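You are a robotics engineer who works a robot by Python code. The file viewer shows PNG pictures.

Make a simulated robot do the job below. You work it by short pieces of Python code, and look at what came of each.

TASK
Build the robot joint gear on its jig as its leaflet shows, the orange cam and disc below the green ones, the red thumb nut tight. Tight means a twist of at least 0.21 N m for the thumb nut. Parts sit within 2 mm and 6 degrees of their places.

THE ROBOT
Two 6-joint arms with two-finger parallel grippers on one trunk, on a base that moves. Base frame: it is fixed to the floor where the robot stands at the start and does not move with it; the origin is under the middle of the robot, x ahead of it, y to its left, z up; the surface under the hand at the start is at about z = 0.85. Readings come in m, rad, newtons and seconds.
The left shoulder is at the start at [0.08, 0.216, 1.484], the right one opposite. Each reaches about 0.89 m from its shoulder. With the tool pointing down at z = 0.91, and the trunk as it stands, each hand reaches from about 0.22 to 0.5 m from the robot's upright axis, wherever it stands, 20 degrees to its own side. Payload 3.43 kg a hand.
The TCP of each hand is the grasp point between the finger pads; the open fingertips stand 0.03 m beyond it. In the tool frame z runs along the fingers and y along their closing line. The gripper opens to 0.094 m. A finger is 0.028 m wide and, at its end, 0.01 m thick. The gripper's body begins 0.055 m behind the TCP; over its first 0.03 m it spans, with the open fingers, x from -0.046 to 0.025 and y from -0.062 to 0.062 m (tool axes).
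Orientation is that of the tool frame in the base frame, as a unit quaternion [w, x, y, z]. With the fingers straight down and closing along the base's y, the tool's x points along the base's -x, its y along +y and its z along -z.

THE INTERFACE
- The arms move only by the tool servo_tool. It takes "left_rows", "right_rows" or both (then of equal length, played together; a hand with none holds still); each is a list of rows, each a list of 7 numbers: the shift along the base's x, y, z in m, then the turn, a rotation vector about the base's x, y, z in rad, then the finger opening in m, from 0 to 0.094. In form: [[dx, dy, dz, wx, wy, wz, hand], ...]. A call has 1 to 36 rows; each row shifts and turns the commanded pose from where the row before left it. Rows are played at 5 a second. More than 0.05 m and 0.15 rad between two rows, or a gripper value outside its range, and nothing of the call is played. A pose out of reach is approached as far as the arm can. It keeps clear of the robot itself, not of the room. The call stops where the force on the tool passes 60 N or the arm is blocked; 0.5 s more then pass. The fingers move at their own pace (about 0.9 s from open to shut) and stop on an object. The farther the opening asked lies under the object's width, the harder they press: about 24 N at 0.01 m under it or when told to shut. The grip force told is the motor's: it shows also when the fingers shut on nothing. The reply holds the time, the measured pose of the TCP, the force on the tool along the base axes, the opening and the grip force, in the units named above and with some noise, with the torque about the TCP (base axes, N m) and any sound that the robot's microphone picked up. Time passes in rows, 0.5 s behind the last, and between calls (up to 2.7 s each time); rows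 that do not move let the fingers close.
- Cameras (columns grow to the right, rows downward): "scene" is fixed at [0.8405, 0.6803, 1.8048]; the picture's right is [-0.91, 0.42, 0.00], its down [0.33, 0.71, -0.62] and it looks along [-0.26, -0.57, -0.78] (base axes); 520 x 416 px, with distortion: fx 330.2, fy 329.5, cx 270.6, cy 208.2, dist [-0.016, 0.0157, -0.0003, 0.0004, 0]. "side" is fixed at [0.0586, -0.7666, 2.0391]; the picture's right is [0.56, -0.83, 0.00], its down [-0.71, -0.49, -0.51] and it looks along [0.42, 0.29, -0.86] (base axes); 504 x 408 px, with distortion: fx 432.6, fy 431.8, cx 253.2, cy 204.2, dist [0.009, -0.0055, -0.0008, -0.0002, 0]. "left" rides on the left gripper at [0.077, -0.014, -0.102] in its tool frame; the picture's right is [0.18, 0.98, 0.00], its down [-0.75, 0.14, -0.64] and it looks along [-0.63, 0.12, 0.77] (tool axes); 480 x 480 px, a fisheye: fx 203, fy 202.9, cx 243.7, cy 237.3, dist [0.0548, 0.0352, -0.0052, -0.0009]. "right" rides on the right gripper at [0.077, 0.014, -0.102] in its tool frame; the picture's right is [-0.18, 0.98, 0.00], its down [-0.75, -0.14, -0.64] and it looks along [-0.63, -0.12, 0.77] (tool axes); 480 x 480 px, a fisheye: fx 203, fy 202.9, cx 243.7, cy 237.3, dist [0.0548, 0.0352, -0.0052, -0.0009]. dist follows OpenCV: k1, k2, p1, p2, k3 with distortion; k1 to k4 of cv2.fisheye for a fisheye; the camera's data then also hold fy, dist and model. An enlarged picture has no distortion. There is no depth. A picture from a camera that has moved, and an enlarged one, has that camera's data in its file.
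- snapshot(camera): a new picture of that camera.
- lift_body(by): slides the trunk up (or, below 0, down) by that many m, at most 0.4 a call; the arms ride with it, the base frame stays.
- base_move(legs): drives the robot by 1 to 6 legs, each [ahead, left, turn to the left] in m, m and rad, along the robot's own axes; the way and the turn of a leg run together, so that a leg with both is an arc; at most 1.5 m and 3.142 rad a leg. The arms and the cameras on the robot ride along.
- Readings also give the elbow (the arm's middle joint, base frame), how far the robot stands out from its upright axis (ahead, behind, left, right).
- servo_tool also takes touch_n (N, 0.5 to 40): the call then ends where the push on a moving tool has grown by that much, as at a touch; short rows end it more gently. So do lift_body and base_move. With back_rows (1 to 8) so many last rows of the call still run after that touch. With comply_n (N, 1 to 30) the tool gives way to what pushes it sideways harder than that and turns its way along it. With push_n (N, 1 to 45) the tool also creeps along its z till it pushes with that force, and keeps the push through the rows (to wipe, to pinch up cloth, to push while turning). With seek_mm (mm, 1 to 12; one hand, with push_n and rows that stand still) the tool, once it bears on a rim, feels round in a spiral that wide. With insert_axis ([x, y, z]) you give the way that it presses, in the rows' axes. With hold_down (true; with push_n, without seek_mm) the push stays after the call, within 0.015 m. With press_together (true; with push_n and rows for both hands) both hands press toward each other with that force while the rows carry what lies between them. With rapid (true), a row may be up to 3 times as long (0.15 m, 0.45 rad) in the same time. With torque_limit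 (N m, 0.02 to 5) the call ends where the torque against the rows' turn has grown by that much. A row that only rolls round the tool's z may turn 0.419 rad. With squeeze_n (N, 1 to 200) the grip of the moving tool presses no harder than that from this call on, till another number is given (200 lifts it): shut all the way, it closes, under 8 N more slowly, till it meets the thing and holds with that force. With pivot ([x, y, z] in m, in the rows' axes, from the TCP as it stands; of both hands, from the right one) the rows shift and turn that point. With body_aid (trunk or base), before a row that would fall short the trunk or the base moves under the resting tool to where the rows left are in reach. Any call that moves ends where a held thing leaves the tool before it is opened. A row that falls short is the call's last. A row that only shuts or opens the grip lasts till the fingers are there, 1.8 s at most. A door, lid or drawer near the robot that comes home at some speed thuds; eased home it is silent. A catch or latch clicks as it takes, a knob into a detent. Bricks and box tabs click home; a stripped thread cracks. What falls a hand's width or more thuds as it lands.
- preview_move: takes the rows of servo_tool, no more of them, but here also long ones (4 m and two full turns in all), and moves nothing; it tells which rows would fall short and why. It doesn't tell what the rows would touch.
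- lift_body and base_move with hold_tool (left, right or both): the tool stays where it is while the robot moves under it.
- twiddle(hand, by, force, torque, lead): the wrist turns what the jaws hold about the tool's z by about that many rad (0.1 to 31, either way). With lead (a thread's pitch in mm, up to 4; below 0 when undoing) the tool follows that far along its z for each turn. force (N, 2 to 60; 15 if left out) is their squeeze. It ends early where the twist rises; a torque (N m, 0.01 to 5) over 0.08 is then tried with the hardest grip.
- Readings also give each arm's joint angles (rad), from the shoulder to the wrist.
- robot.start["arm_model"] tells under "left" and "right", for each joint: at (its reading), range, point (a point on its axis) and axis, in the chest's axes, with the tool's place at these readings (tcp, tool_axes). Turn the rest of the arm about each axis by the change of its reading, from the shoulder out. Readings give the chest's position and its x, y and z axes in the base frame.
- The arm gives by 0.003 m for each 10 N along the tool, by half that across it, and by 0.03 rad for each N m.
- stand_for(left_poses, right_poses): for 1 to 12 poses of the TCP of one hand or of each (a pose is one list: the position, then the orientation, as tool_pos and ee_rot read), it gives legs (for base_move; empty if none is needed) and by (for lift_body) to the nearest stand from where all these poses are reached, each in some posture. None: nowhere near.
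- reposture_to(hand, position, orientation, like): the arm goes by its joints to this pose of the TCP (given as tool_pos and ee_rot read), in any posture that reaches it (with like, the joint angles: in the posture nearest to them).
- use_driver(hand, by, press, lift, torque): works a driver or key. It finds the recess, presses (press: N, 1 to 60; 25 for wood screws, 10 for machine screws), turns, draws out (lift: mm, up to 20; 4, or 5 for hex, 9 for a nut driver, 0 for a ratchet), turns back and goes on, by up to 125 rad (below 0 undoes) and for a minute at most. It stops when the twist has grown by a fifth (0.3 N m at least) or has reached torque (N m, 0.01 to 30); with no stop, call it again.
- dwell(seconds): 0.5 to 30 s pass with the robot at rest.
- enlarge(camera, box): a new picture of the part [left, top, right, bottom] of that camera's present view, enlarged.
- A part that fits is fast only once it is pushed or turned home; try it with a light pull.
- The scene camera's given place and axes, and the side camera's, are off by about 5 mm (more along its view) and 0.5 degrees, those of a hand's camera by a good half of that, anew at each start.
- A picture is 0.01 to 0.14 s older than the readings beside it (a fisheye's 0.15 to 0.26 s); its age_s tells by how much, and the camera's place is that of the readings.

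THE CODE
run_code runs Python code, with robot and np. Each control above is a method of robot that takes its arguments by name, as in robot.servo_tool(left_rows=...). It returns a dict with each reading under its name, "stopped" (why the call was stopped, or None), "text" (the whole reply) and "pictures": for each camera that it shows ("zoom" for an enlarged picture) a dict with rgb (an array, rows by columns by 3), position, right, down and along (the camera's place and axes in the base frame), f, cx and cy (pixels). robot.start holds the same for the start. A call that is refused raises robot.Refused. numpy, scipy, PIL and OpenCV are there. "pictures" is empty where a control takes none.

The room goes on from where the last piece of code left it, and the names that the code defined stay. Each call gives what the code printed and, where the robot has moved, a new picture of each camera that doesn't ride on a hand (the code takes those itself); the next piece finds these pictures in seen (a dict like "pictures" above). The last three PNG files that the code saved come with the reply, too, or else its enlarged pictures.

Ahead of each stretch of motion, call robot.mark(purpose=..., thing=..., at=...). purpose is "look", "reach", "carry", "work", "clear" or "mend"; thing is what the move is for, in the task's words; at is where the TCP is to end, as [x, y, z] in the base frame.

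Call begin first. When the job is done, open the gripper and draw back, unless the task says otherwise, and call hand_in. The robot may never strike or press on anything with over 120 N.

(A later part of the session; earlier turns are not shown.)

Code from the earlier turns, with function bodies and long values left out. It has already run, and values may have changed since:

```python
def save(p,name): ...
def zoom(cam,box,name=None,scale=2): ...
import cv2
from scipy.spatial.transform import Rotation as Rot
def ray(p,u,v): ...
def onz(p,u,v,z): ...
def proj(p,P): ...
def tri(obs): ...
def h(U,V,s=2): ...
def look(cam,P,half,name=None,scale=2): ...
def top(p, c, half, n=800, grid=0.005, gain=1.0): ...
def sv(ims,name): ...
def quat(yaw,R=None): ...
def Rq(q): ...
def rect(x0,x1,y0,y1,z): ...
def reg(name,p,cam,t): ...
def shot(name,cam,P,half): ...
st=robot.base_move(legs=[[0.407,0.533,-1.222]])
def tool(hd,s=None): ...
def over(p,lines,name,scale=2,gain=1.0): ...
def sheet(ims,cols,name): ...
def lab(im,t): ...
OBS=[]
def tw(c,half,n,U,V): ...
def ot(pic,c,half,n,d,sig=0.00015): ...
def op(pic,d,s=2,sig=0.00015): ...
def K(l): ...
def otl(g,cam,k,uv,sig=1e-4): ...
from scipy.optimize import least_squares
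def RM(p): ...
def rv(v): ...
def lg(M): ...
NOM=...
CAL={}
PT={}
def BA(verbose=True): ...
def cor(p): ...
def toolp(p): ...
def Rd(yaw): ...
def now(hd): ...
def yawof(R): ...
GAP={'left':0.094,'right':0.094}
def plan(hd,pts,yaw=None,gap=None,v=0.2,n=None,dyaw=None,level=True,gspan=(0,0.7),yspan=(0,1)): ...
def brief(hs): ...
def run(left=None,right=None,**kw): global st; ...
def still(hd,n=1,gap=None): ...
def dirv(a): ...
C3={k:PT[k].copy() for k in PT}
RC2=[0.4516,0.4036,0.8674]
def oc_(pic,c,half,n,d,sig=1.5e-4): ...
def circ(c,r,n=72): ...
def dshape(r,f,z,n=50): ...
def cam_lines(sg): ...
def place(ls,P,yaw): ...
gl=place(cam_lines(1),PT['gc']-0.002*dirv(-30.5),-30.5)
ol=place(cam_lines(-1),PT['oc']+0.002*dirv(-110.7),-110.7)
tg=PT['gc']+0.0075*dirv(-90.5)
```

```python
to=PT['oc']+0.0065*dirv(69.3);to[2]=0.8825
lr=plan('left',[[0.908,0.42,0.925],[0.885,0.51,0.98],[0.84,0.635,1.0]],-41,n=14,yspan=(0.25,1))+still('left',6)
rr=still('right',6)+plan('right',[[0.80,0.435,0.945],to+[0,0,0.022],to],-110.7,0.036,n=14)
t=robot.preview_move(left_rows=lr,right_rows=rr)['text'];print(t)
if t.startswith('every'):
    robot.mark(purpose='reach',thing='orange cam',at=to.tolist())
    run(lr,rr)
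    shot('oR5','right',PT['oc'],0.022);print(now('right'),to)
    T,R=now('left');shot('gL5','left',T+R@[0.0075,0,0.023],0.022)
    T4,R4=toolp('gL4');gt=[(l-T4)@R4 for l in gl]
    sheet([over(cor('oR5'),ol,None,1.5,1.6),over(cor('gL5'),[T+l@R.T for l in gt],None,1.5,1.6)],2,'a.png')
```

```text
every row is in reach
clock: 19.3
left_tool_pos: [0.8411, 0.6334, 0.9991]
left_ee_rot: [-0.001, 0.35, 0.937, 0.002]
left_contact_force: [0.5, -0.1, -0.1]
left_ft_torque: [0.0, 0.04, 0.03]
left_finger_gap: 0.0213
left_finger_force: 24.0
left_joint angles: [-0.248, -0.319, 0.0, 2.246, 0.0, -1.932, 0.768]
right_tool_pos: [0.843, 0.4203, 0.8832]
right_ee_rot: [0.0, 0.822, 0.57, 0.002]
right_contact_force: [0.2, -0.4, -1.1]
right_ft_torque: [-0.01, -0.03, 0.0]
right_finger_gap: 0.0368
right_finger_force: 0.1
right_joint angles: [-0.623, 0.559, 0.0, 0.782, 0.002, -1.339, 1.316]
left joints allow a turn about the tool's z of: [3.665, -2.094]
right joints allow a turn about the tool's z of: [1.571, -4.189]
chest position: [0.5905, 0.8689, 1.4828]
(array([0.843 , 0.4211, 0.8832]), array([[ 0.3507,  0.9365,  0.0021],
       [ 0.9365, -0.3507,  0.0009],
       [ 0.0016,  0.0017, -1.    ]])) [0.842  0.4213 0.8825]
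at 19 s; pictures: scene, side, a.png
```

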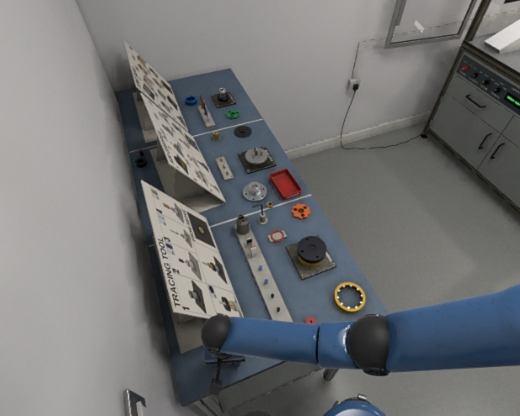

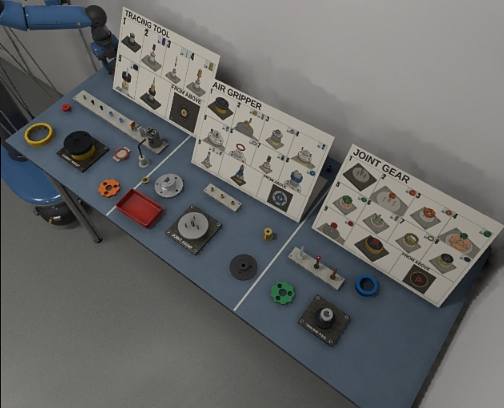

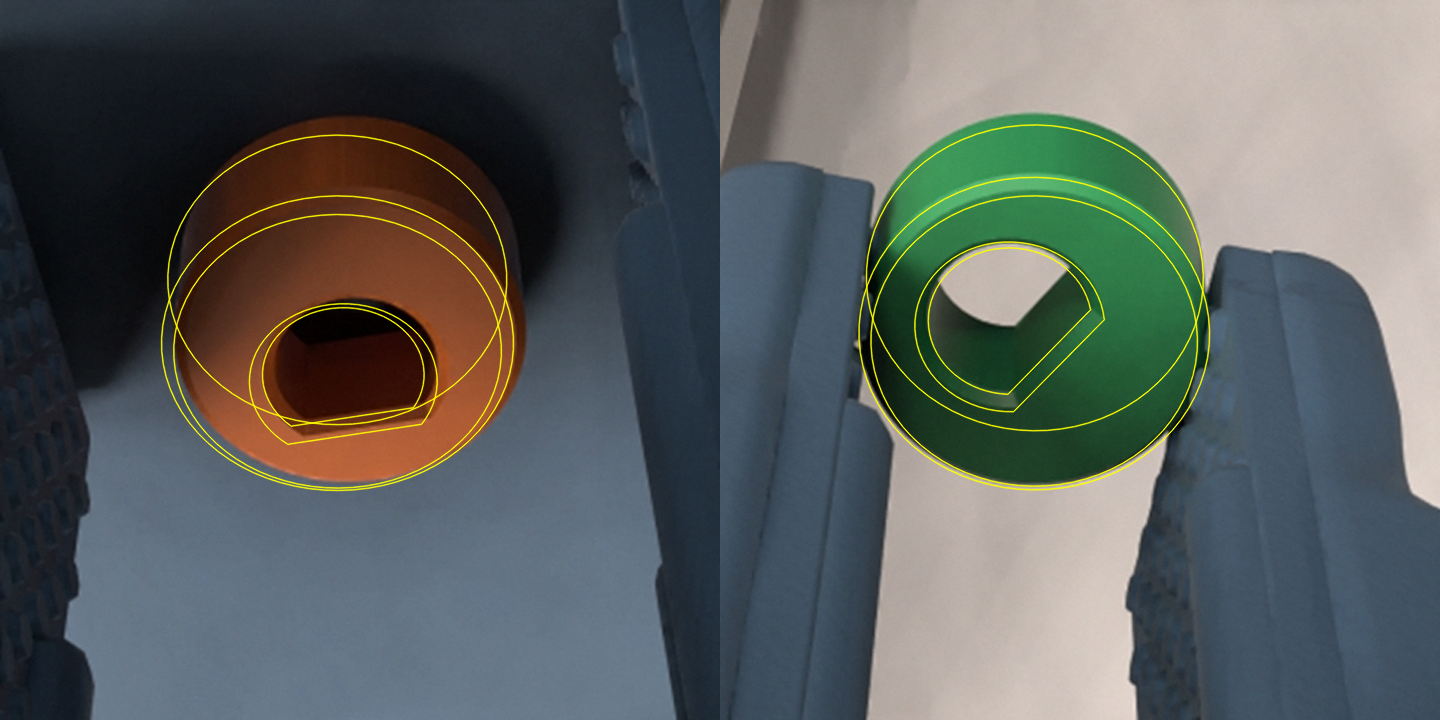

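```python
T,R=now('right')
run(right=plan('right',[T+0.0005*dirv(69.3)+[0,0,-0.0017]],gap=0.03,n=2,level=False)+still('right',2,0.0))
shot('oR6','right',PT['oc'],0.022)
if 0.019<st['right_finger_gap']<0.023:
    robot.mark(purpose='carry',thing='orange cam',at=[0.465,-0.278,0.911])
    rr=plan('right',[[0.838,0.428,0.92],[0.76,0.455,0.975],[0.549,0.46,0.985]],dyaw=129.5,yspan=(0.08,1))
    t=robot.preview_move(right_rows=rr)['text'];print(t,len(rr))
    if t.startswith('every'):
        run(right=rr)
        if st['stopped'] is None:
            st=robot.base_move(legs=[[-0.407,-0.533,1.222],[0.134,-0.766,-0.032]]);print(st['text'])
            over(robot.snapshot(camera='right')['pictures']['right'],[],'a.png');over(robot.snapshot(camera='left')['pictures']['left'],[],'b.png')
```

```text
clock: 20.6
right_tool_pos: [0.8422, 0.4201, 0.8807]
right_ee_rot: [0.0, 0.822, 0.57, 0.002]
right_contact_force: [-0.3, -0.4, 0.9]
right_mean force: [-0.19, -0.31, 0.03]
right_ft_torque: [0.0, -0.04, 0.0]
right_finger_gap: 0.021
right_finger_force: 24.0
right_joint angles: [-0.623, 0.564, 0.0, 0.766, 0.002, -1.328, 1.316]
right joints allow a turn about the tool's z of: [1.571, -4.189]
chest position: [0.5904, 0.869, 1.4828]
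every row is in reach 27
clock: 26.5
right_tool_pos: [0.5489, 0.4621, 0.9862]
right_ee_rot: [0.0, -0.166, 0.986, -0.002]
right_contact_force: [-0.1, -0.3, 0.9]
right_ft_torque: [0.03, 0.0, 0.0]
right_finger_gap: 0.021
right_finger_force: 24.4
right_joint angles: [-0.145, -0.152, 0.0, 2.061, 0.0, -1.906, -1.424]
right joints allow a turn about the tool's z of: [4.363, -1.571]
chest position: [0.5903, 0.8691, 1.4828]
clock: 35.8
left_tool_pos: [0.4286, 0.0711, 0.9997]
left_ee_rot: [-0.002, -0.246, 0.969, 0.002]
left_contact_force: [0.8, 0.5, 0.5]
left_ft_torque: [0.0, 0.0, 0.0]
left_finger_gap: 0.0213
left_finger_force: 24.1
left_joint angles: [-0.248, -0.319, 0.0, 2.246, 0.0, -1.932, 0.768]
left_elbow: [0.1287, 0.1536, 1.1272]
right_tool_pos: [0.49, -0.2631, 0.9852]
right_ee_rot: [0.002, -0.698, 0.716, -0.001]
right_contact_force: [-0.1, -0.5, -0.4]
right_ft_torque: [0.04, 0.02, -0.04]
right_finger_gap: 0.021
right_finger_force: 24.2
right_joint angles: [-0.145, -0.15, 0.0, 2.059, 0.0, -1.904, -1.422]
right_elbow: [0.1776, -0.2998, 1.121]
trunk travel left (down, up): [-0.815, 0.025]
robot x, y, heading: [0.1223, -0.0789, -0.025]
stands out: [0.42, 0.352, 0.358, 0.349]
chest position: [0.1214, -0.0829, 1.4842]
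chest axes: [[0.9997, -0.023, -0.0002], [0.023, 0.9997, 0.001], [0.0001, -0.001, 1.0]]
cut short: leg 1
at 36 s; pictures: scene, side, a.png, b.png
```

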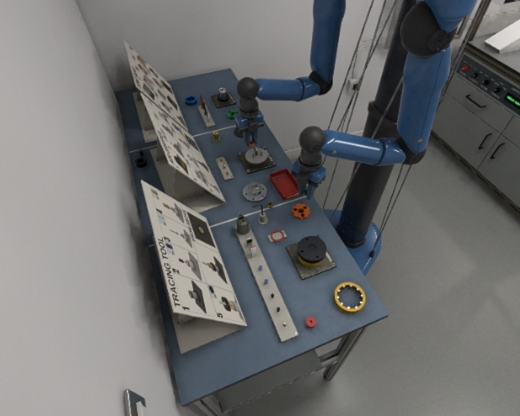

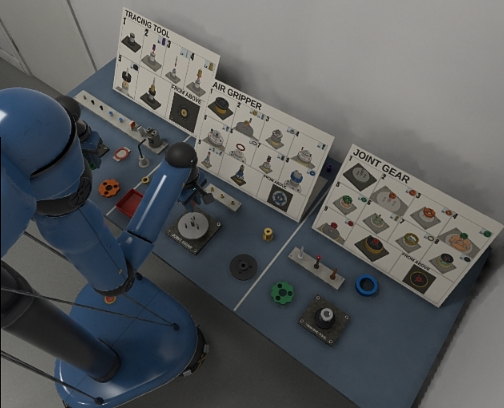

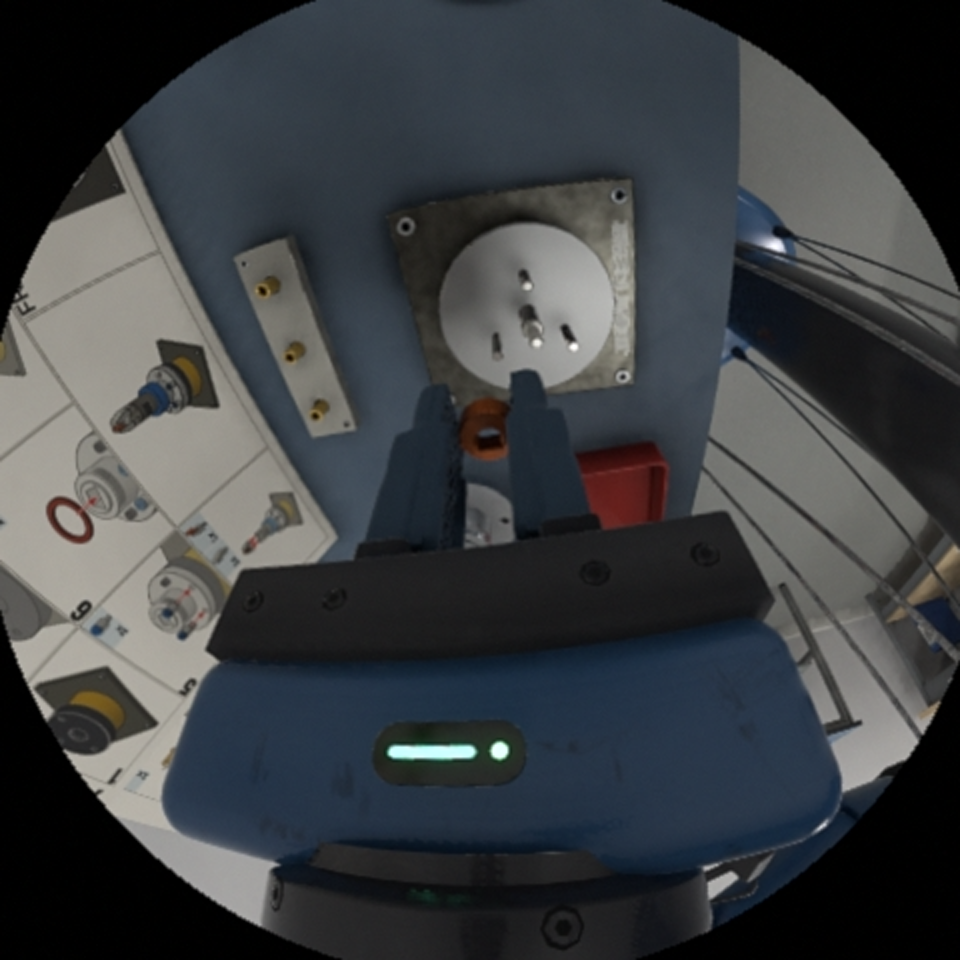

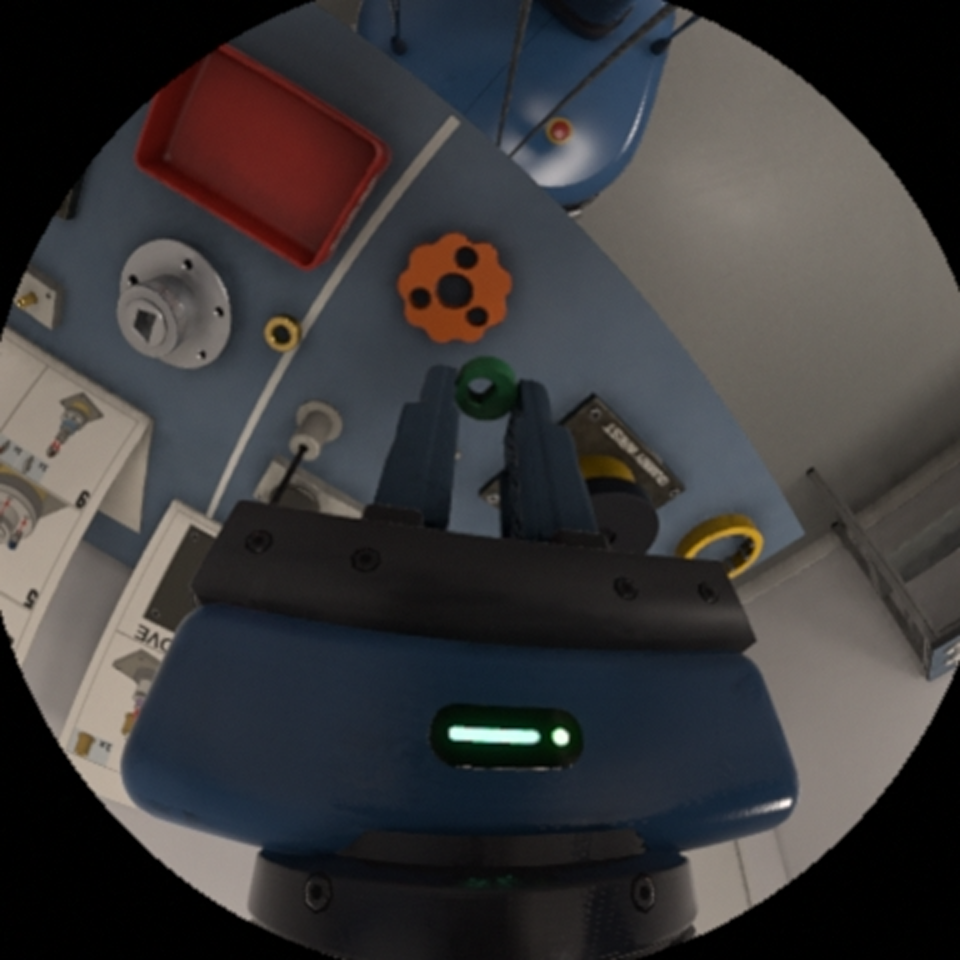

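```python
C7={k:PT[k].copy() for k in PT}
ks=['tip','pA','pB','pC','s1','s2','s3','sl1','sl2','sl3']
for k in ks: shot(k+'R7','right',PT[k],0.012)
shot('jR7','right',[*PT['tip'][:2],0.879],0.052);shot('shR7','right',[*PT['tip'][:2],0.9],0.025)
shot('odL7','left',[0.427,0.049,0.858],0.04)
T,R=now('right');shot('oR7','right',T+R@[-0.0065,0,0.023],0.02)
sheet([lab(top(cor(k+'R7'),C7[k],0.0075,300,0.005,1.3),k) for k in ks],5,'a.png')
sheet([top(cor('jR7'),[*PT['tip'][:2],0.879],0.05,720,0.01,1.2),over(cor('shR7'),[],None,1.5,1.3)],2,'b.png')
sv(top(cor('odL7'),[0.427,0.049,0.858],0.04,800,0.005,1.4),'c.png')
```

```text
at 36 s; pictures: a.png, b.png, c.png
```

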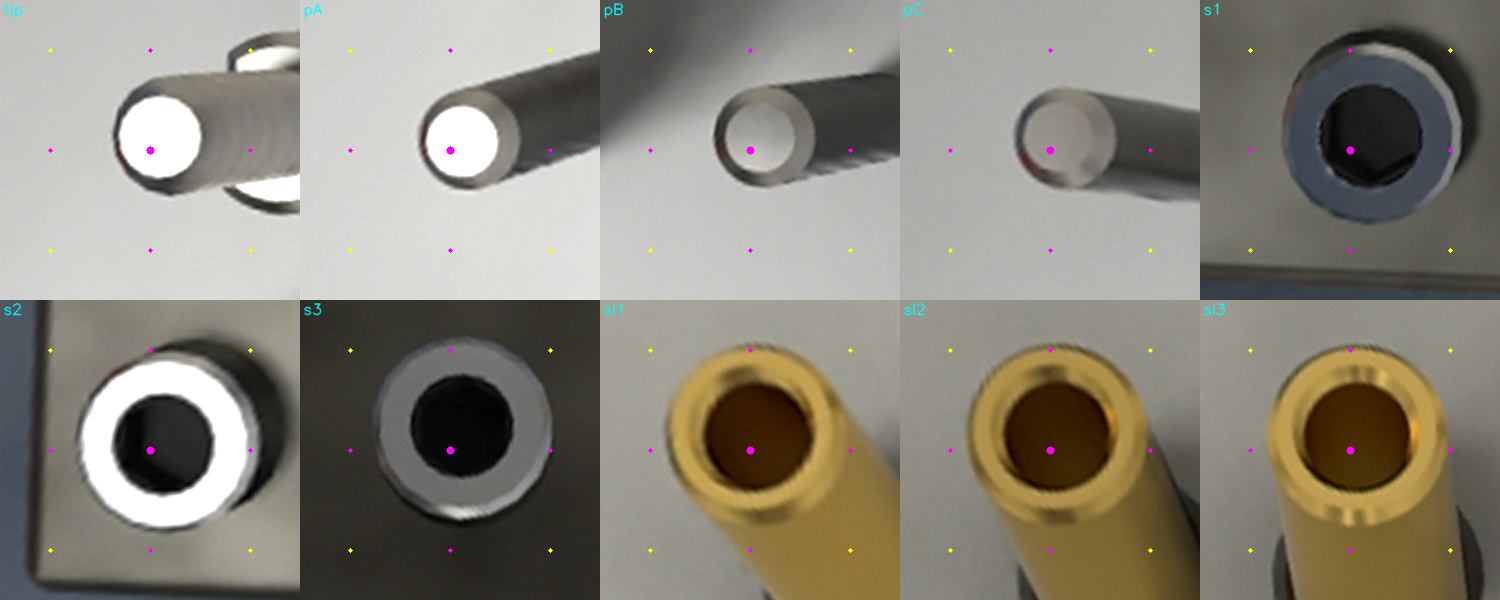

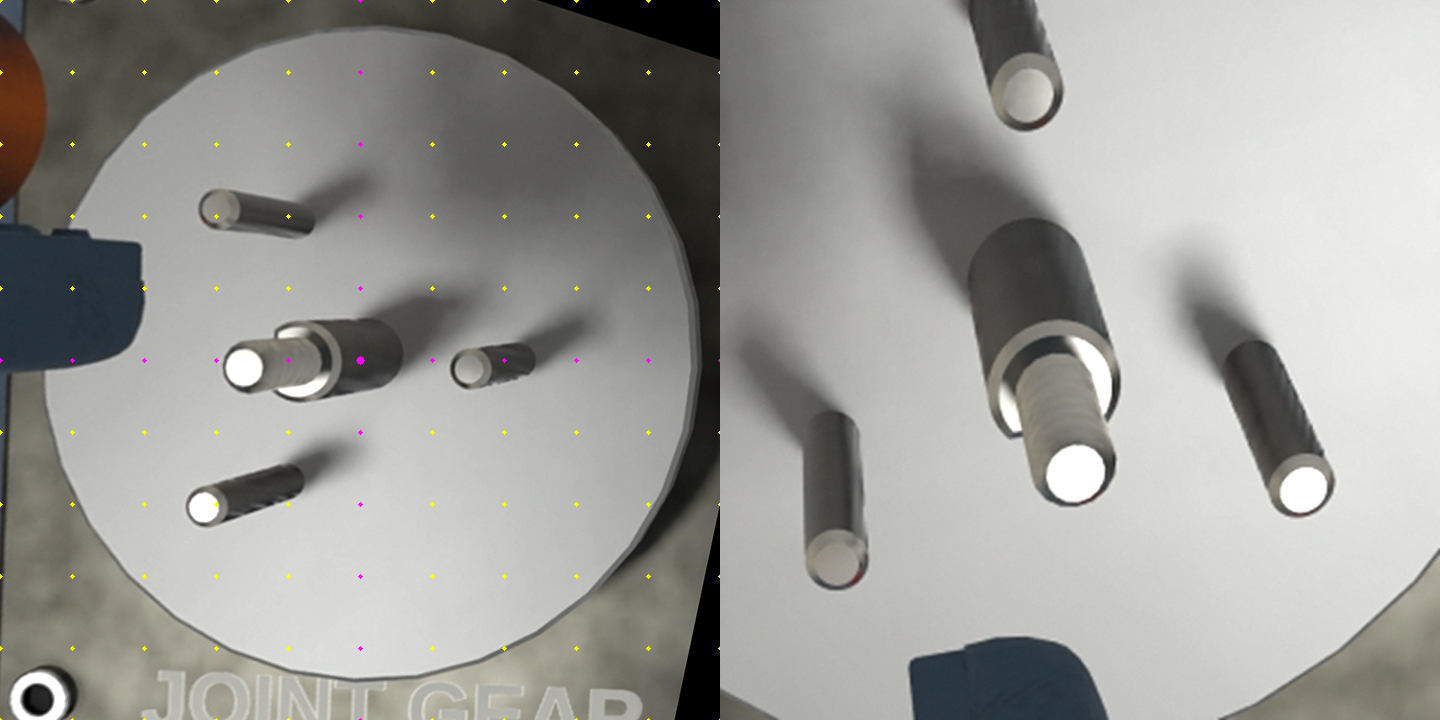

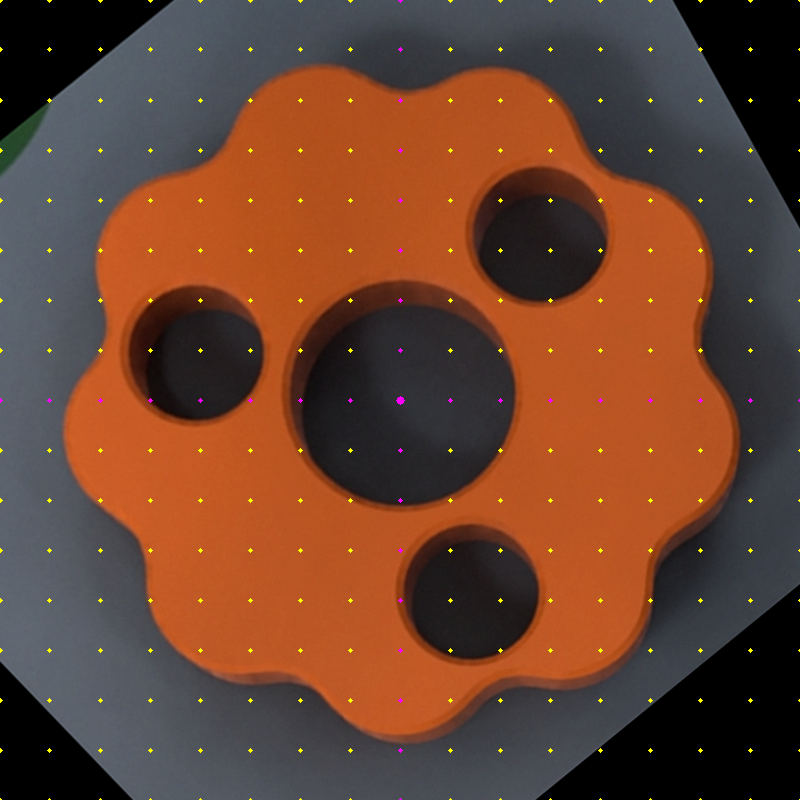

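```python
from scipy.ndimage import map_coordinates,gaussian_filter
def findc(p,c,r,pol,srch=0.0025,win=0.00035):
    # centre of a level circle; pol=+1: dark inside
    half=r+srch+0.0012;n=int(2*half/5e-5);half=n*5e-5/2
    g=gaussian_filter(top(p,c,half,n,0).astype(float).mean(2),1.0);g=np.log(g+8)
    m=int((r+0.0006)/5e-5);yy,xx=np.mgrid[-m:m+1,-m:m+1];rr=np.hypot(xx,yy)*5e-5-r
    k=np.where(abs(rr)<0.0005,np.sign(rr),0)*pol;k[k>0]/=(k>0).sum();k[k<0]/=(k<0).sum()
    s=cv2.filter2D(g,-1,k);s[:m]=s[-m:]=-9;s[:,:m]=s[:,-m:]=-9
    v,u=np.unravel_index(s.argmax(),s.shape);x=np.array([u,v,r/5e-5],float)
    t=np.linspace(0,2*np.pi,90,endpoint=False);o=np.linspace(-win,win,41)/5e-5
    for it in range(2):
        R=x[2]+o[None,:];pr=map_coordinates(g,[x[1]+R*np.sin(t)[:,None],x[0]+R*np.cos(t)[:,None]],order=1)
        d=np.gradient(np.exp(pr),axis=1)*pol;re=x[2]+o[d.argmax(1)];E=np.stack([x[0]+re*np.cos(t),x[1]+re*np.sin(t)],1)
        f=least_squares(lambda y:np.hypot(*(E-y[:2]).T)-y[2],x,loss='cauchy',f_scale=1.0);x=f.x
    return tw(c,half,n,x[0],x[1]),x[2]*5e-5,float((abs(f.fun)<1.6).mean())
def addc(pic,k,c,r,pol,sig=5e-5,**kw):
    p=cor(pic);P,rr,q=findc(p,c,r,pol,**kw);good=q>0.75 and abs(rr-r)<0.00025
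    print(pic,k,np.round((P-c)[:2]*1e3,2),round(rr*1e3,2),round(q,2),good)
    if good:OBS.append((pic,k,proj(p,P)[0],sig))
    return good
for k in ['s1','s2','s3']:addc(k+'R7',k,C7[k],0.00255,1)
for k,uv in dict(tip=(160,137),pA=(462,142),pB=(760,137),pC=(1058,136)).items(): oc_(k+'R7',C7[k],.0075,300,{k:uv},5e-5)
for k,uv in dict(sl1=(752,427),sl2=(1054,428),sl3=(1356,428)).items(): oc_(k+'R7',C7[k],.0075,300,{k:uv},1.2e-4)
OBS[:]=[o for o in OBS if not(o[0] in('jL','jR') and o[1] in('s1','s2'))]
for pic in('jL','jR'):
    for k in ['s1','s2']:addc(pic,k,C7[k],0.00255,1,1e-4)
BA()
for k in ks+['s4']:print(k,PT[k])
print('pins mean',(PT['pA']+PT['pB']+PT['pC'])/3-PT['tip'],[np.degrees(np.arctan2(*(PT[k]-(PT['pA']+PT['pB']+PT['pC'])/3)[1::-1])) for k in('pA','pB','pC')])
def efit(p,lines,P,R,wins=(0.001,0.0005,0.0003,0.0002),prior=(.003,.003,.003,.002,.002,.1),vis=None,thr=1.0):
    # fit a rigid line model (world pose P,R) to the picture's edges
    img=gaussian_filter(p['rgb'].astype(float),(0.9,0.9,0));H,W=img.shape[:2]
    M=np.vstack([(l[1:]+l[:-1])/2 for l in lines]);Tn=np.vstack([l[1:]-l[:-1] for l in lines])
    x=np.zeros(6);P=np.array(P,float)
    w=lambda x,M:P+x[:3]+M@(rv(x[3:])@R).T
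    sc=p['f']/((P-p['position'])@p['along'])
    for win in wins:
        uv=proj(p,w(x,M));tn=proj(p,w(x,M+0.1*Tn))-uv;tn/=np.linalg.norm(tn,axis=1)[:,None]+1e-12;nn=np.stack([-tn[:,1],tn[:,0]],1)
        o=np.linspace(-1,1,41)*max(win*sc,2.5);Q=uv[:,None]+o[None,:,None]*nn[:,None]
        sm=lambda Q:np.stack([map_coordinates(img[...,c],[Q[...,1],Q[...,0]],order=1,mode='nearest') for c in range(3)],-1)
        g=np.linalg.norm(sum(sm(Q+(0.7*nn+a*tn)[:,None])-sm(Q+(-0.7*nn+a*tn)[:,None]) for a in(-2,0,2)),axis=2)/3
        j=(g*np.exp(-0.5*np.linspace(-1,1,41)**2)).argmax(1);i=np.arange(len(j));gm=g[i,j]
        ok=(j>1)&(j<39)&(gm>thr)&(uv[:,0]>3)&(uv[:,0]<W-4)&(uv[:,1]>3)&(uv[:,1]<H-4)
        if vis is not None: ok&=vis(w(x,M))
        E=Q[i,j];wt=np.sqrt(np.minimum(gm/6,1))
        def f(y):
            e=((proj(p,w(y,M))-E)*nn).sum(1)[ok]/sc;s=win/3
            return np.r_[wt[ok]*np.sign(e)*np.sqrt(np.log1p((e/s)**2))*s/1.5e-4,y/np.array(prior)]
        x=least_squares(f,x,x_scale=1e-3).x
    e=((proj(p,w(x,M))-E)*nn).sum(1)[ok]/sc
    print('fit: shift mm',np.round(x[:3]*1e3,2),'turn deg',np.round(np.degrees(x[3:]),2),'n',ok.sum(),'/',len(ok),'med err mm',round(np.median(abs(e))*1e3,3))
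    return P+x[:3],rv(x[3:])@R
def Rz(a):return Rot.from_euler('z',a,degrees=True).as_matrix()
def pl(ls,P,R):return [P+l@R.T for l in ls]
def ang(R):return np.degrees(np.arctan2(R[1,0],R[0,0]))
def cam_lines(sg):
    e=sg*0.002
    return [circ([e,0,0],.01022),circ([e,0,-.0008],.011),circ([e,0,-.009],.011),dshape(.00592,.004,0),dshape(.00514,.0032,-.0008)]
ims=[];HOLD={}
for n,sg,P,a in [('oL3',-1,PT['oc']+0.002*dirv(-110.7),-110.7),('oR5',-1,PT['oc']+0.002*dirv(-110.7)+[.0009,.0003,0],-110.7),('oR6',-1,PT['oc']+0.002*dirv(-110.7)+[.0004,0,0],-110.7),('oR7',-1,None,0)]:
    p=cor(n);T,Rt=toolp(n)
    P,R=(P,Rz(a)) if P is not None else (T+Rt@hp,Rt@hr)
    P,R=efit(p,cam_lines(sg),P,R);hp,hr=Rt.T@(P-T),Rt.T@R
    print(n,P,ang(R),'in tool',hp*1e3,ang(hr),hr[:,2]);ims.append(over(p,pl(cam_lines(sg),P,R),None,1.25,1.7))
HOLD['right']=(hp,hr)
sheet(ims,2,'a.png')
```

```text
s1R7 s1 [ 0.68 -1.04] 2.58 1.0 True
s2R7 s2 [ 0.28 -0.68] 2.55 0.99 True
s3R7 s3 [ 1.2 -0.6] 2.57 1.0 True
jL s1 [ 0.05 -0.38] 2.49 0.71 False
jL s2 [ 0.03 -0.35] 2.49 0.84 True
jR s1 [0.44 0.05] 2.48 0.64 False
jR s2 [0.08 0.11] 2.5 0.78 True
chi2 279.98524736296685 348
scene [-7.92 -7.29 -2.77 -3.74 -3.25  1.32] +- [1.59 0.77 1.34 0.94 1.32 0.84]
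side [ 0.42  0.82 -3.69  1.7   1.93 -0.21] +- [1.55 0.96 1.89 1.27 0.93 0.59]
left [-1.92  2.39  1.42 -1.65  0.92 -2.98] +- [0.3  0.12 0.95 0.93 0.73 0.54]
right [-1.63 -0.29  3.16  0.19  3.87  0.03] +- [0.29 0.14 0.95 0.88 0.72 0.51]
gleft [-0.02 -1.1  -0.68 -0.84  0.41  0.47] +- [0.25 0.25 0.25 0.73 0.72 0.71]
gright [ 0.53 -0.21  1.27 -0.73 -0.9   0.26] +- [0.25 0.25 0.25 0.72 0.72 0.69]
tool [ 24.3   38.81  21.29 -63.24  13.65  47.03  29.35] +- [0.29 0.27 0.15 0.93 0.06 0.17 0.89]
('right', 4.1) [-0.01 -0.15 -0.37  0.76  0.88  1.32]
('right', 8.4) [ 0.56 -0.43  0.08  0.75 -1.19 -0.26]
('right', 12.5) [ 1.13 -0.53 -0.02 -0.79 -0.95 -3.55]
('right', 19.3) [-0.06  0.58 -0.05  0.33 -1.54 -0.04]
('right', 20.6) [ 0.23  0.38 -0.09  0.45 -1.72  0.07]
('right', 35.8) [-0.44  0.55 -0.31 -0.22  0.06  2.02]
bad []
tip [ 0.4659 -0.27    0.9195]
pA [ 0.4482 -0.2586  0.9038]
pB [ 0.465  -0.291   0.9038]
pC [ 0.4846 -0.2602  0.9038]
s1 [ 0.4088 -0.3204  0.8608]
s2 [ 0.4134 -0.2145  0.8608]
s3 [ 0.5185 -0.3253  0.8608]
sl1 [ 0.6074 -0.2343  0.872 ]
sl2 [ 0.6056 -0.2762  0.872 ]
sl3 [ 0.6038 -0.3181  0.872 ]
s4 [ 0.523  -0.2195  0.8608]
pins mean [ 0.0001  0.0001 -0.0157] [np.float64(147.47189168513464), np.float64(-92.4770527439998), np.float64(27.522806822857696)]
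fit: shift mm [0.48 0.49 0.93] turn deg [-0.01 -0.02 -0.41] n 310 / 344 med err mm 0.034
oL3 [0.8395 0.4136 0.8595] -111.11464769028872 in tool [  4.4378 -70.3489  50.5627] -158.8249565809876 [ 0.0041 -0.0051 -1.    ]
fit: shift mm [0.18 0.12 0.52] turn deg [-0.   -0.01 -0.28] n 317 / 344 med err mm 0.044
oR5 [0.8401 0.4135 0.8591] -110.97502415774073 in tool [-7.9478 -0.1175 24.0187] -179.54583389862282 [ 0.0018  0.0018 -1.    ]
fit: shift mm [0.38 0.19 1.8 ] turn deg [ 0.   -0.01 -0.28] n 282 / 344 med err mm 0.05
oR6 [0.8398 0.4133 0.8604] -110.97573265803757 in tool [-7.7004  0.0258 20.1975] -179.55131290202522 [ 0.0015  0.0017 -1.    ]
fit: shift mm [ 0.05  0.18 -0.23] turn deg [ 0.01  0.02 -0.21] n 277 / 344 med err mm 0.046
oR7 [ 0.4899 -0.2546  0.9645] 87.7716562061334 in tool [-7.8789 -0.0158 20.4309] -179.3457764877778 [ 0.0017  0.0014 -1.    ]
at 36 s; pictures: a.png
```

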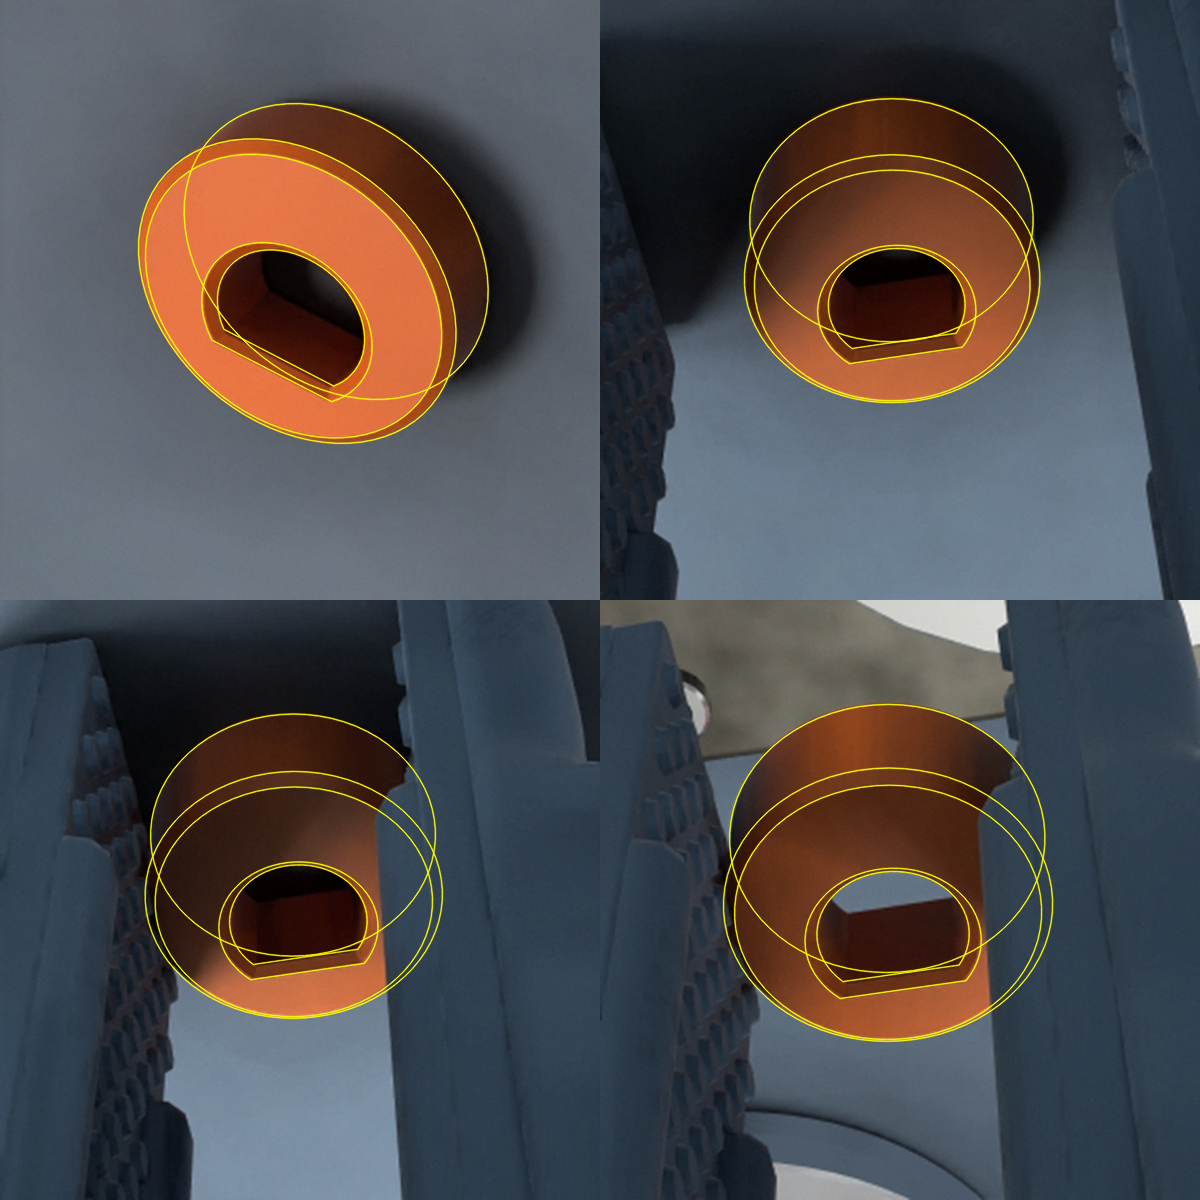

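```python
JY=87.52
def J(z):
    c=(PT['pA']+PT['pB']+PT['pC']+PT['tip'])/4;return np.array([c[0],c[1],z])
def aim(hd,P,yaw,level=True):
    hp,hr=HOLD[hd];T,R=now(hd)
    if level:R=Rd(yawof(R)).as_matrix()
    dy=(yaw-ang(R@hr)+180)%360-180
    return np.array(P)-Rz(dy)@R@hp,dy
CNT=[10]
def localize(hd,marks=('s1','s2','s3','s4'),extra=()):
    CNT[0]+=1;got=[]
    for k in marks:
        n=f'{k}{hd[0]}{CNT[0]}'
        try:
            shot(n,hd,PT[k],0.011)
            if addc(n,k,PT[k],0.00256,1):got.append(OBS[-1])
        except Exception as e:print(k,'not seen')
    if not got:return
    v=(hd,st['clock']);CAL.pop(v,None);T0,R0_=toolp(got[0][0]);Tr,Rr=tool(hd)
    x0=np.r_[T0-Tr,lg(Rr.as_matrix().T@R0_)]
    def f(x):
        CAL[v]=x
        return np.r_[(x-x0)/np.array([.0004]*3+[.0012]*3),np.concatenate([(onz(cor(o[0]),*o[2],PT[o[1]][2])-PT[o[1]])[:2]/7e-5 for o in got])]
    s=least_squares(f,x0,x_scale=1e-3);CAL[v]=s.x;print('localized',np.round((s.x-x0)*1e3,2),'chi2',round(2*s.cost,1))
def held(hd):
    T,R=now(hd);return T+R@HOLD[hd][0],R@HOLD[hd][1]
hp,hr=HOLD['right'];c=NOM['right'][0]+CAL['right'][:3]
HOLD['right']=(c+(hp-c)*(0.0214-c[2])/(hp[2]-c[2]),hr);print(HOLD['right'][0])
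t,dy=aim('right',J(0.9195+0.009+0.004),JY)
run(right=plan('right',[t+[0.003,0.002,0.014],t],dyaw=dy,n=6))
localize('right');P,R=held('right');print('cam-shaft',(P-J(0.9195))*1e3,ang(R),R[:,2])
shot('oS8','scene',J(0.915),0.035);shot('oR8','right',J(0.92),0.032)
def jig_lines(): return [circ(PT['tip'],.0021)]+[circ(PT[k],.00175) for k in('pA','pB','pC')]+[circ(J(.8788),.045)]
sheet([over(cor('oS8'),pl(cam_lines(-1),P,R)+jig_lines(),None,1.73,1.5)[:720,90:810],over(cor('oR8'),pl(cam_lines(-1),P,R)+jig_lines(),None,1.5,1.5)],2,'a.png')
```

```text
[-0.0086 -0.0001  0.0214]
clock: 37.4
right_tool_pos: [0.4655, -0.2779, 0.955]
right_ee_rot: [0.001, -0.698, 0.716, -0.001]
right_contact_force: [-0.2, 0.4, 0.2]
right_ft_torque: [0.0, 0.0, 0.04]
right_finger_gap: 0.021
right_finger_force: 24.5
right_joint angles: [-0.098, -0.236, 0.0, 2.039, 0.0, -1.799, -1.47]
right joints allow a turn about the tool's z of: [4.363, -1.396]
chest position: [0.1209, -0.0814, 1.4843]
s1r11 s1 [0.06 2.27] 2.59 1.0 True
s2r11 s2 [-0.18  2.77] 2.57 0.98 True
s3r11 s3 [0.69 2.55] 2.57 1.0 True
s4r11 s4 [2.71 1.25] 2.64 0.33 False
localized [-0.11 -2.13 -0.95 -0.67  0.9   2.24] chi2 41.1
cam-shaft [-0.3129 -0.3779 12.9406] 87.76511955438824 [-0.0037 -0.0016  1.    ]
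at 37 s; pictures: scene, side, a.png
```

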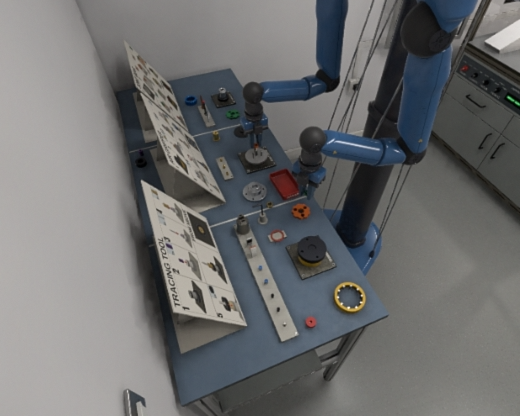

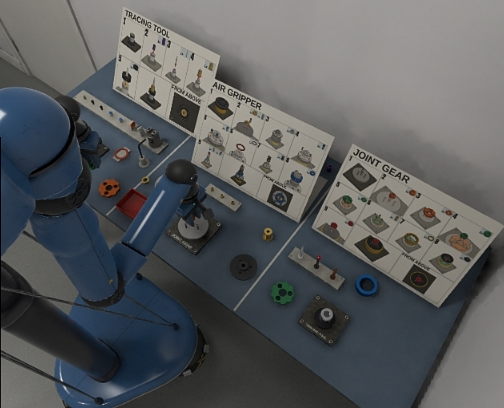

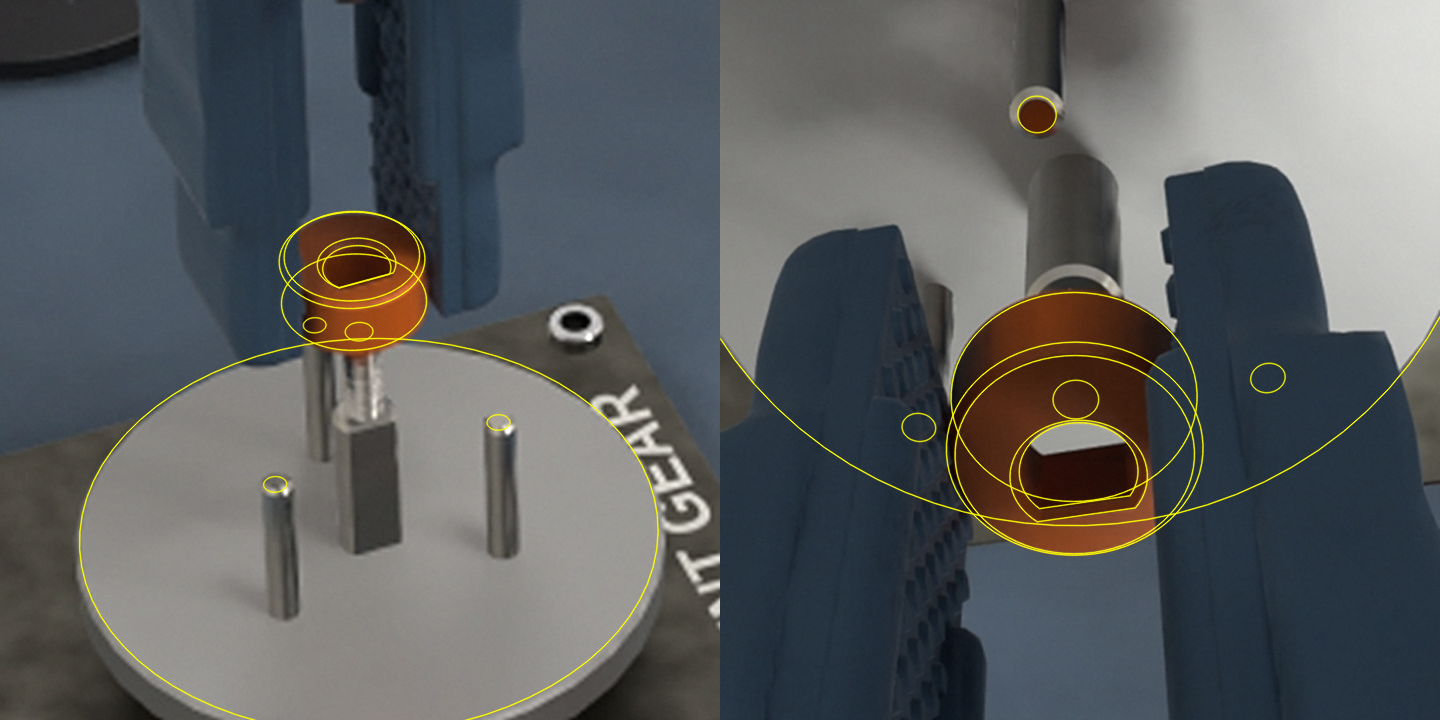

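```python
def down(hd,P,yaw,over_=0.001,step=0.004,touch=6,lead=0.0015):
    t,dy=aim(hd,P,yaw,level=False) if yaw is not None else (now(hd)[0]+P-held(hd)[0],0)
    d=t-now(hd)[0];g=GAP[hd];dz=-d[2]+over_-lead;n=int(np.ceil(dz/step))
    rows=[[float(d[0]),float(d[1]),-lead,0,0,float(np.radians(dy)),g]]+[[0,0,float(-dz/n),0,0,0,g]]*n
    print('correct',np.round(d*1e3,2),round(dy,2));run(**{hd:rows},touch_n=touch)
down('right',J(0.8878),JY,over_=0.002)
localize('right',('s1','s2','s3'));P,R=held('right');print('cam-seat',(P-J(0.8878))*1e3,ang(R))
shot('oS9','scene',J(0.895),0.035);shot('oR9','right',J(0.89),0.032)
sheet([over(cor('oS9'),pl(cam_lines(-1),P,R)+jig_lines(),None,1.73,1.5)[:720,90:810],over(cor('oR9'),pl(cam_lines(-1),P,R)+jig_lines(),None,1.5,1.5)],2,'a.png')
```

```text
correct [  0.28   0.38 -44.64] -0.25
clock: 40.7
right_tool_pos: [0.4651, -0.278, 0.9096]
right_ee_rot: [0.001, -0.694, 0.719, -0.001]
right_contact_force: [0.4, -0.1, 0.6]
right_ft_torque: [-0.03, 0.0, 0.02]
right_finger_gap: 0.021
right_finger_force: 23.8
right_joint angles: [-0.099, -0.243, 0.0, 1.904, 0.0, -1.66, -1.459]
right joints allow a turn about the tool's z of: [4.363, -1.396]
chest position: [0.121, -0.0816, 1.4843]
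stopped in row 13 (right hand): the force on the tool changed by as much as was asked; the commanded pose now lies on the row's line, as far along as the tool got
s1r12 s1 [-0.85  1.17] 2.59 1.0 True
s2r12 s2 [-1.01  1.14] 2.57 1.0 True
s3r12 s3 [-0.87  1.33] 2.56 1.0 True
localized [ 0.9  -1.22  0.02  0.15  0.16  1.21] chi2 16.1
cam-seat [0.1664 0.1338 0.3979] 87.28345495894
at 41 s; pictures: scene, side, a.png
```

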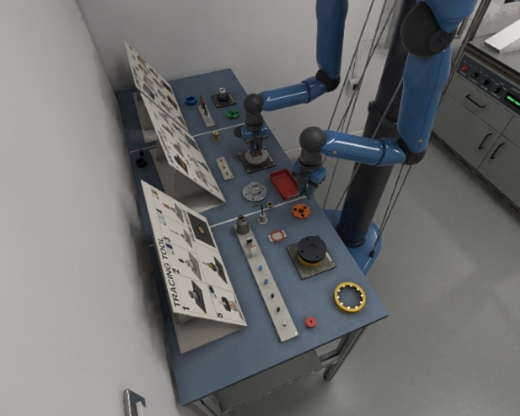

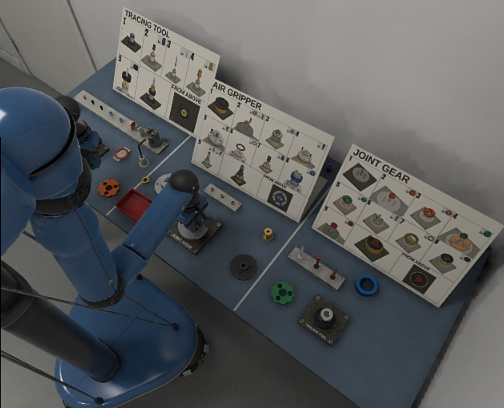

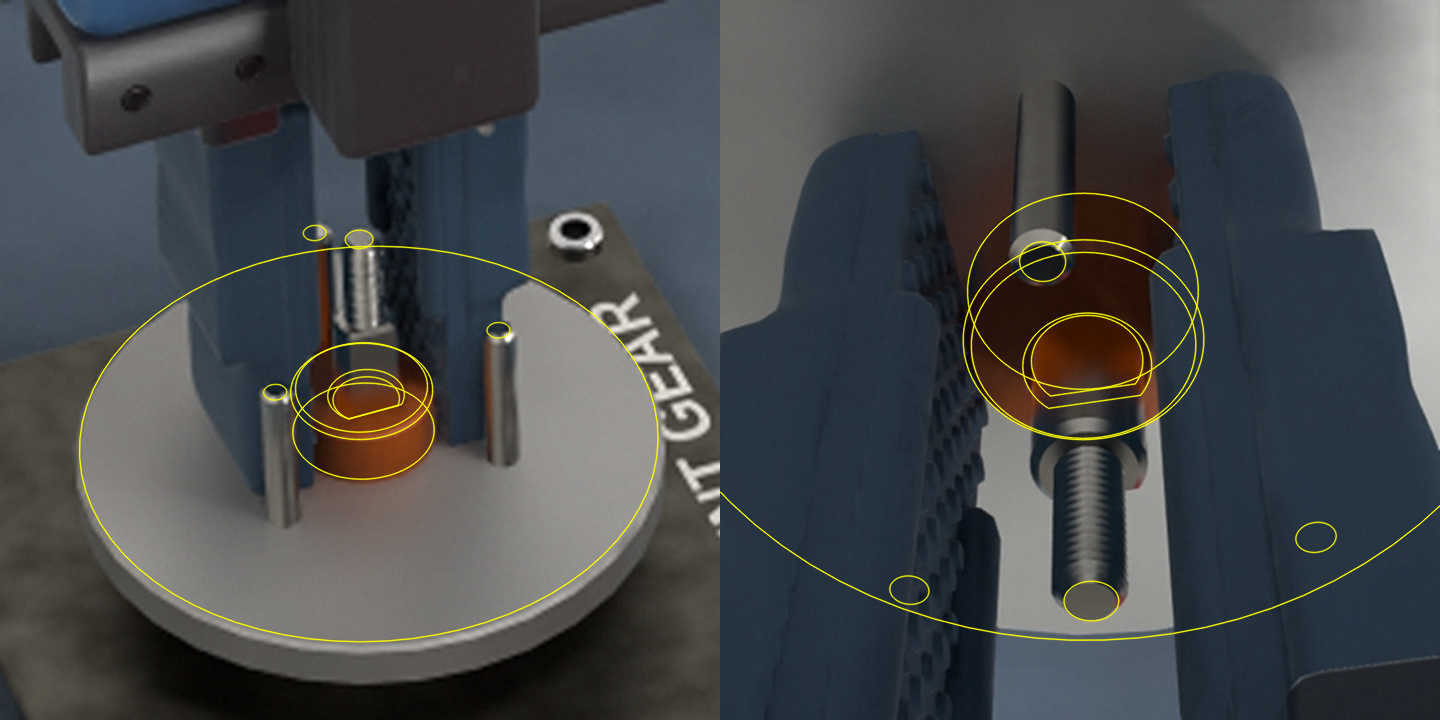

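```python
def cyc(rp,z,n=216):
    t=np.linspace(0,2*np.pi,n+1);c=0.036*np.exp(1j*t)-0.002*np.exp(10j*t);d=0.036*np.exp(1j*t)-0.02*np.exp(10j*t)
    q=c-rp*d/abs(d);return np.stack([q.real,q.imag,0*t+z],1)   # valley on +x
def disc_lines(green,th=.008,ch=.0006,rp=.004,bottom=True):   # a hole on +x
    s=np.array([-1,-1,1]) if green else 1
    ls=[cyc(rp+ch,0)*s,cyc(rp,-ch)*s,circ([0,0,0],.0112+ch),circ([0,0,-ch],.0112)]
    for a in(0,120,240):ls+=[circ(.021*dirv(a),.00675+ch,40),circ(.021*dirv(a)+[0,0,-ch],.00675,40)]
    if bottom:ls+=[cyc(rp,-th)*s,circ([0,0,-th],.0112)]
    return ls
ims=[]
for n,g,P,a in [('odL7',0,[.4275,.0489,.858],79.1),('odL',0,[.4275,.0489,.858],79.1),('gdR',1,[.4462,-.6052,.858],174.8)]:
    P,R=efit(cor(n),disc_lines(g,bottom=False),P,Rz(a),wins=(.002,.001,.0005,.0003,.0002),prior=(.003,.003,.0003,.002,.002,.1));print(n,P,ang(R))
    if n=='odL7':OD=(P,ang(R))
    if g:GD=(P,ang(R))
    if n!='odL':over(cor(n),pl(disc_lines(g),P,R),'ab'[g]+'.png',2,1.5)
```

```text
fit: shift mm [ 0.3  -0.09  1.69] turn deg [ 0.01 -0.1  -0.07] n 709 / 816 med err mm 0.055
odL7 [0.4278 0.0488 0.8597] 79.03181893795283
fit: shift mm [0.83 0.13 0.13] turn deg [-0.04 -0.02 -0.03] n 779 / 816 med err mm 0.071
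odL [0.4283 0.049  0.8581] 79.06801655837471
fit: shift mm [0.26 1.33 0.47] turn deg [-0.01 -0.08  0.45] n 682 / 816 med err mm 0.059
gdR [ 0.4465 -0.6039  0.8585] 175.25142764823119
at 41 s; pictures: a.png, b.png
```

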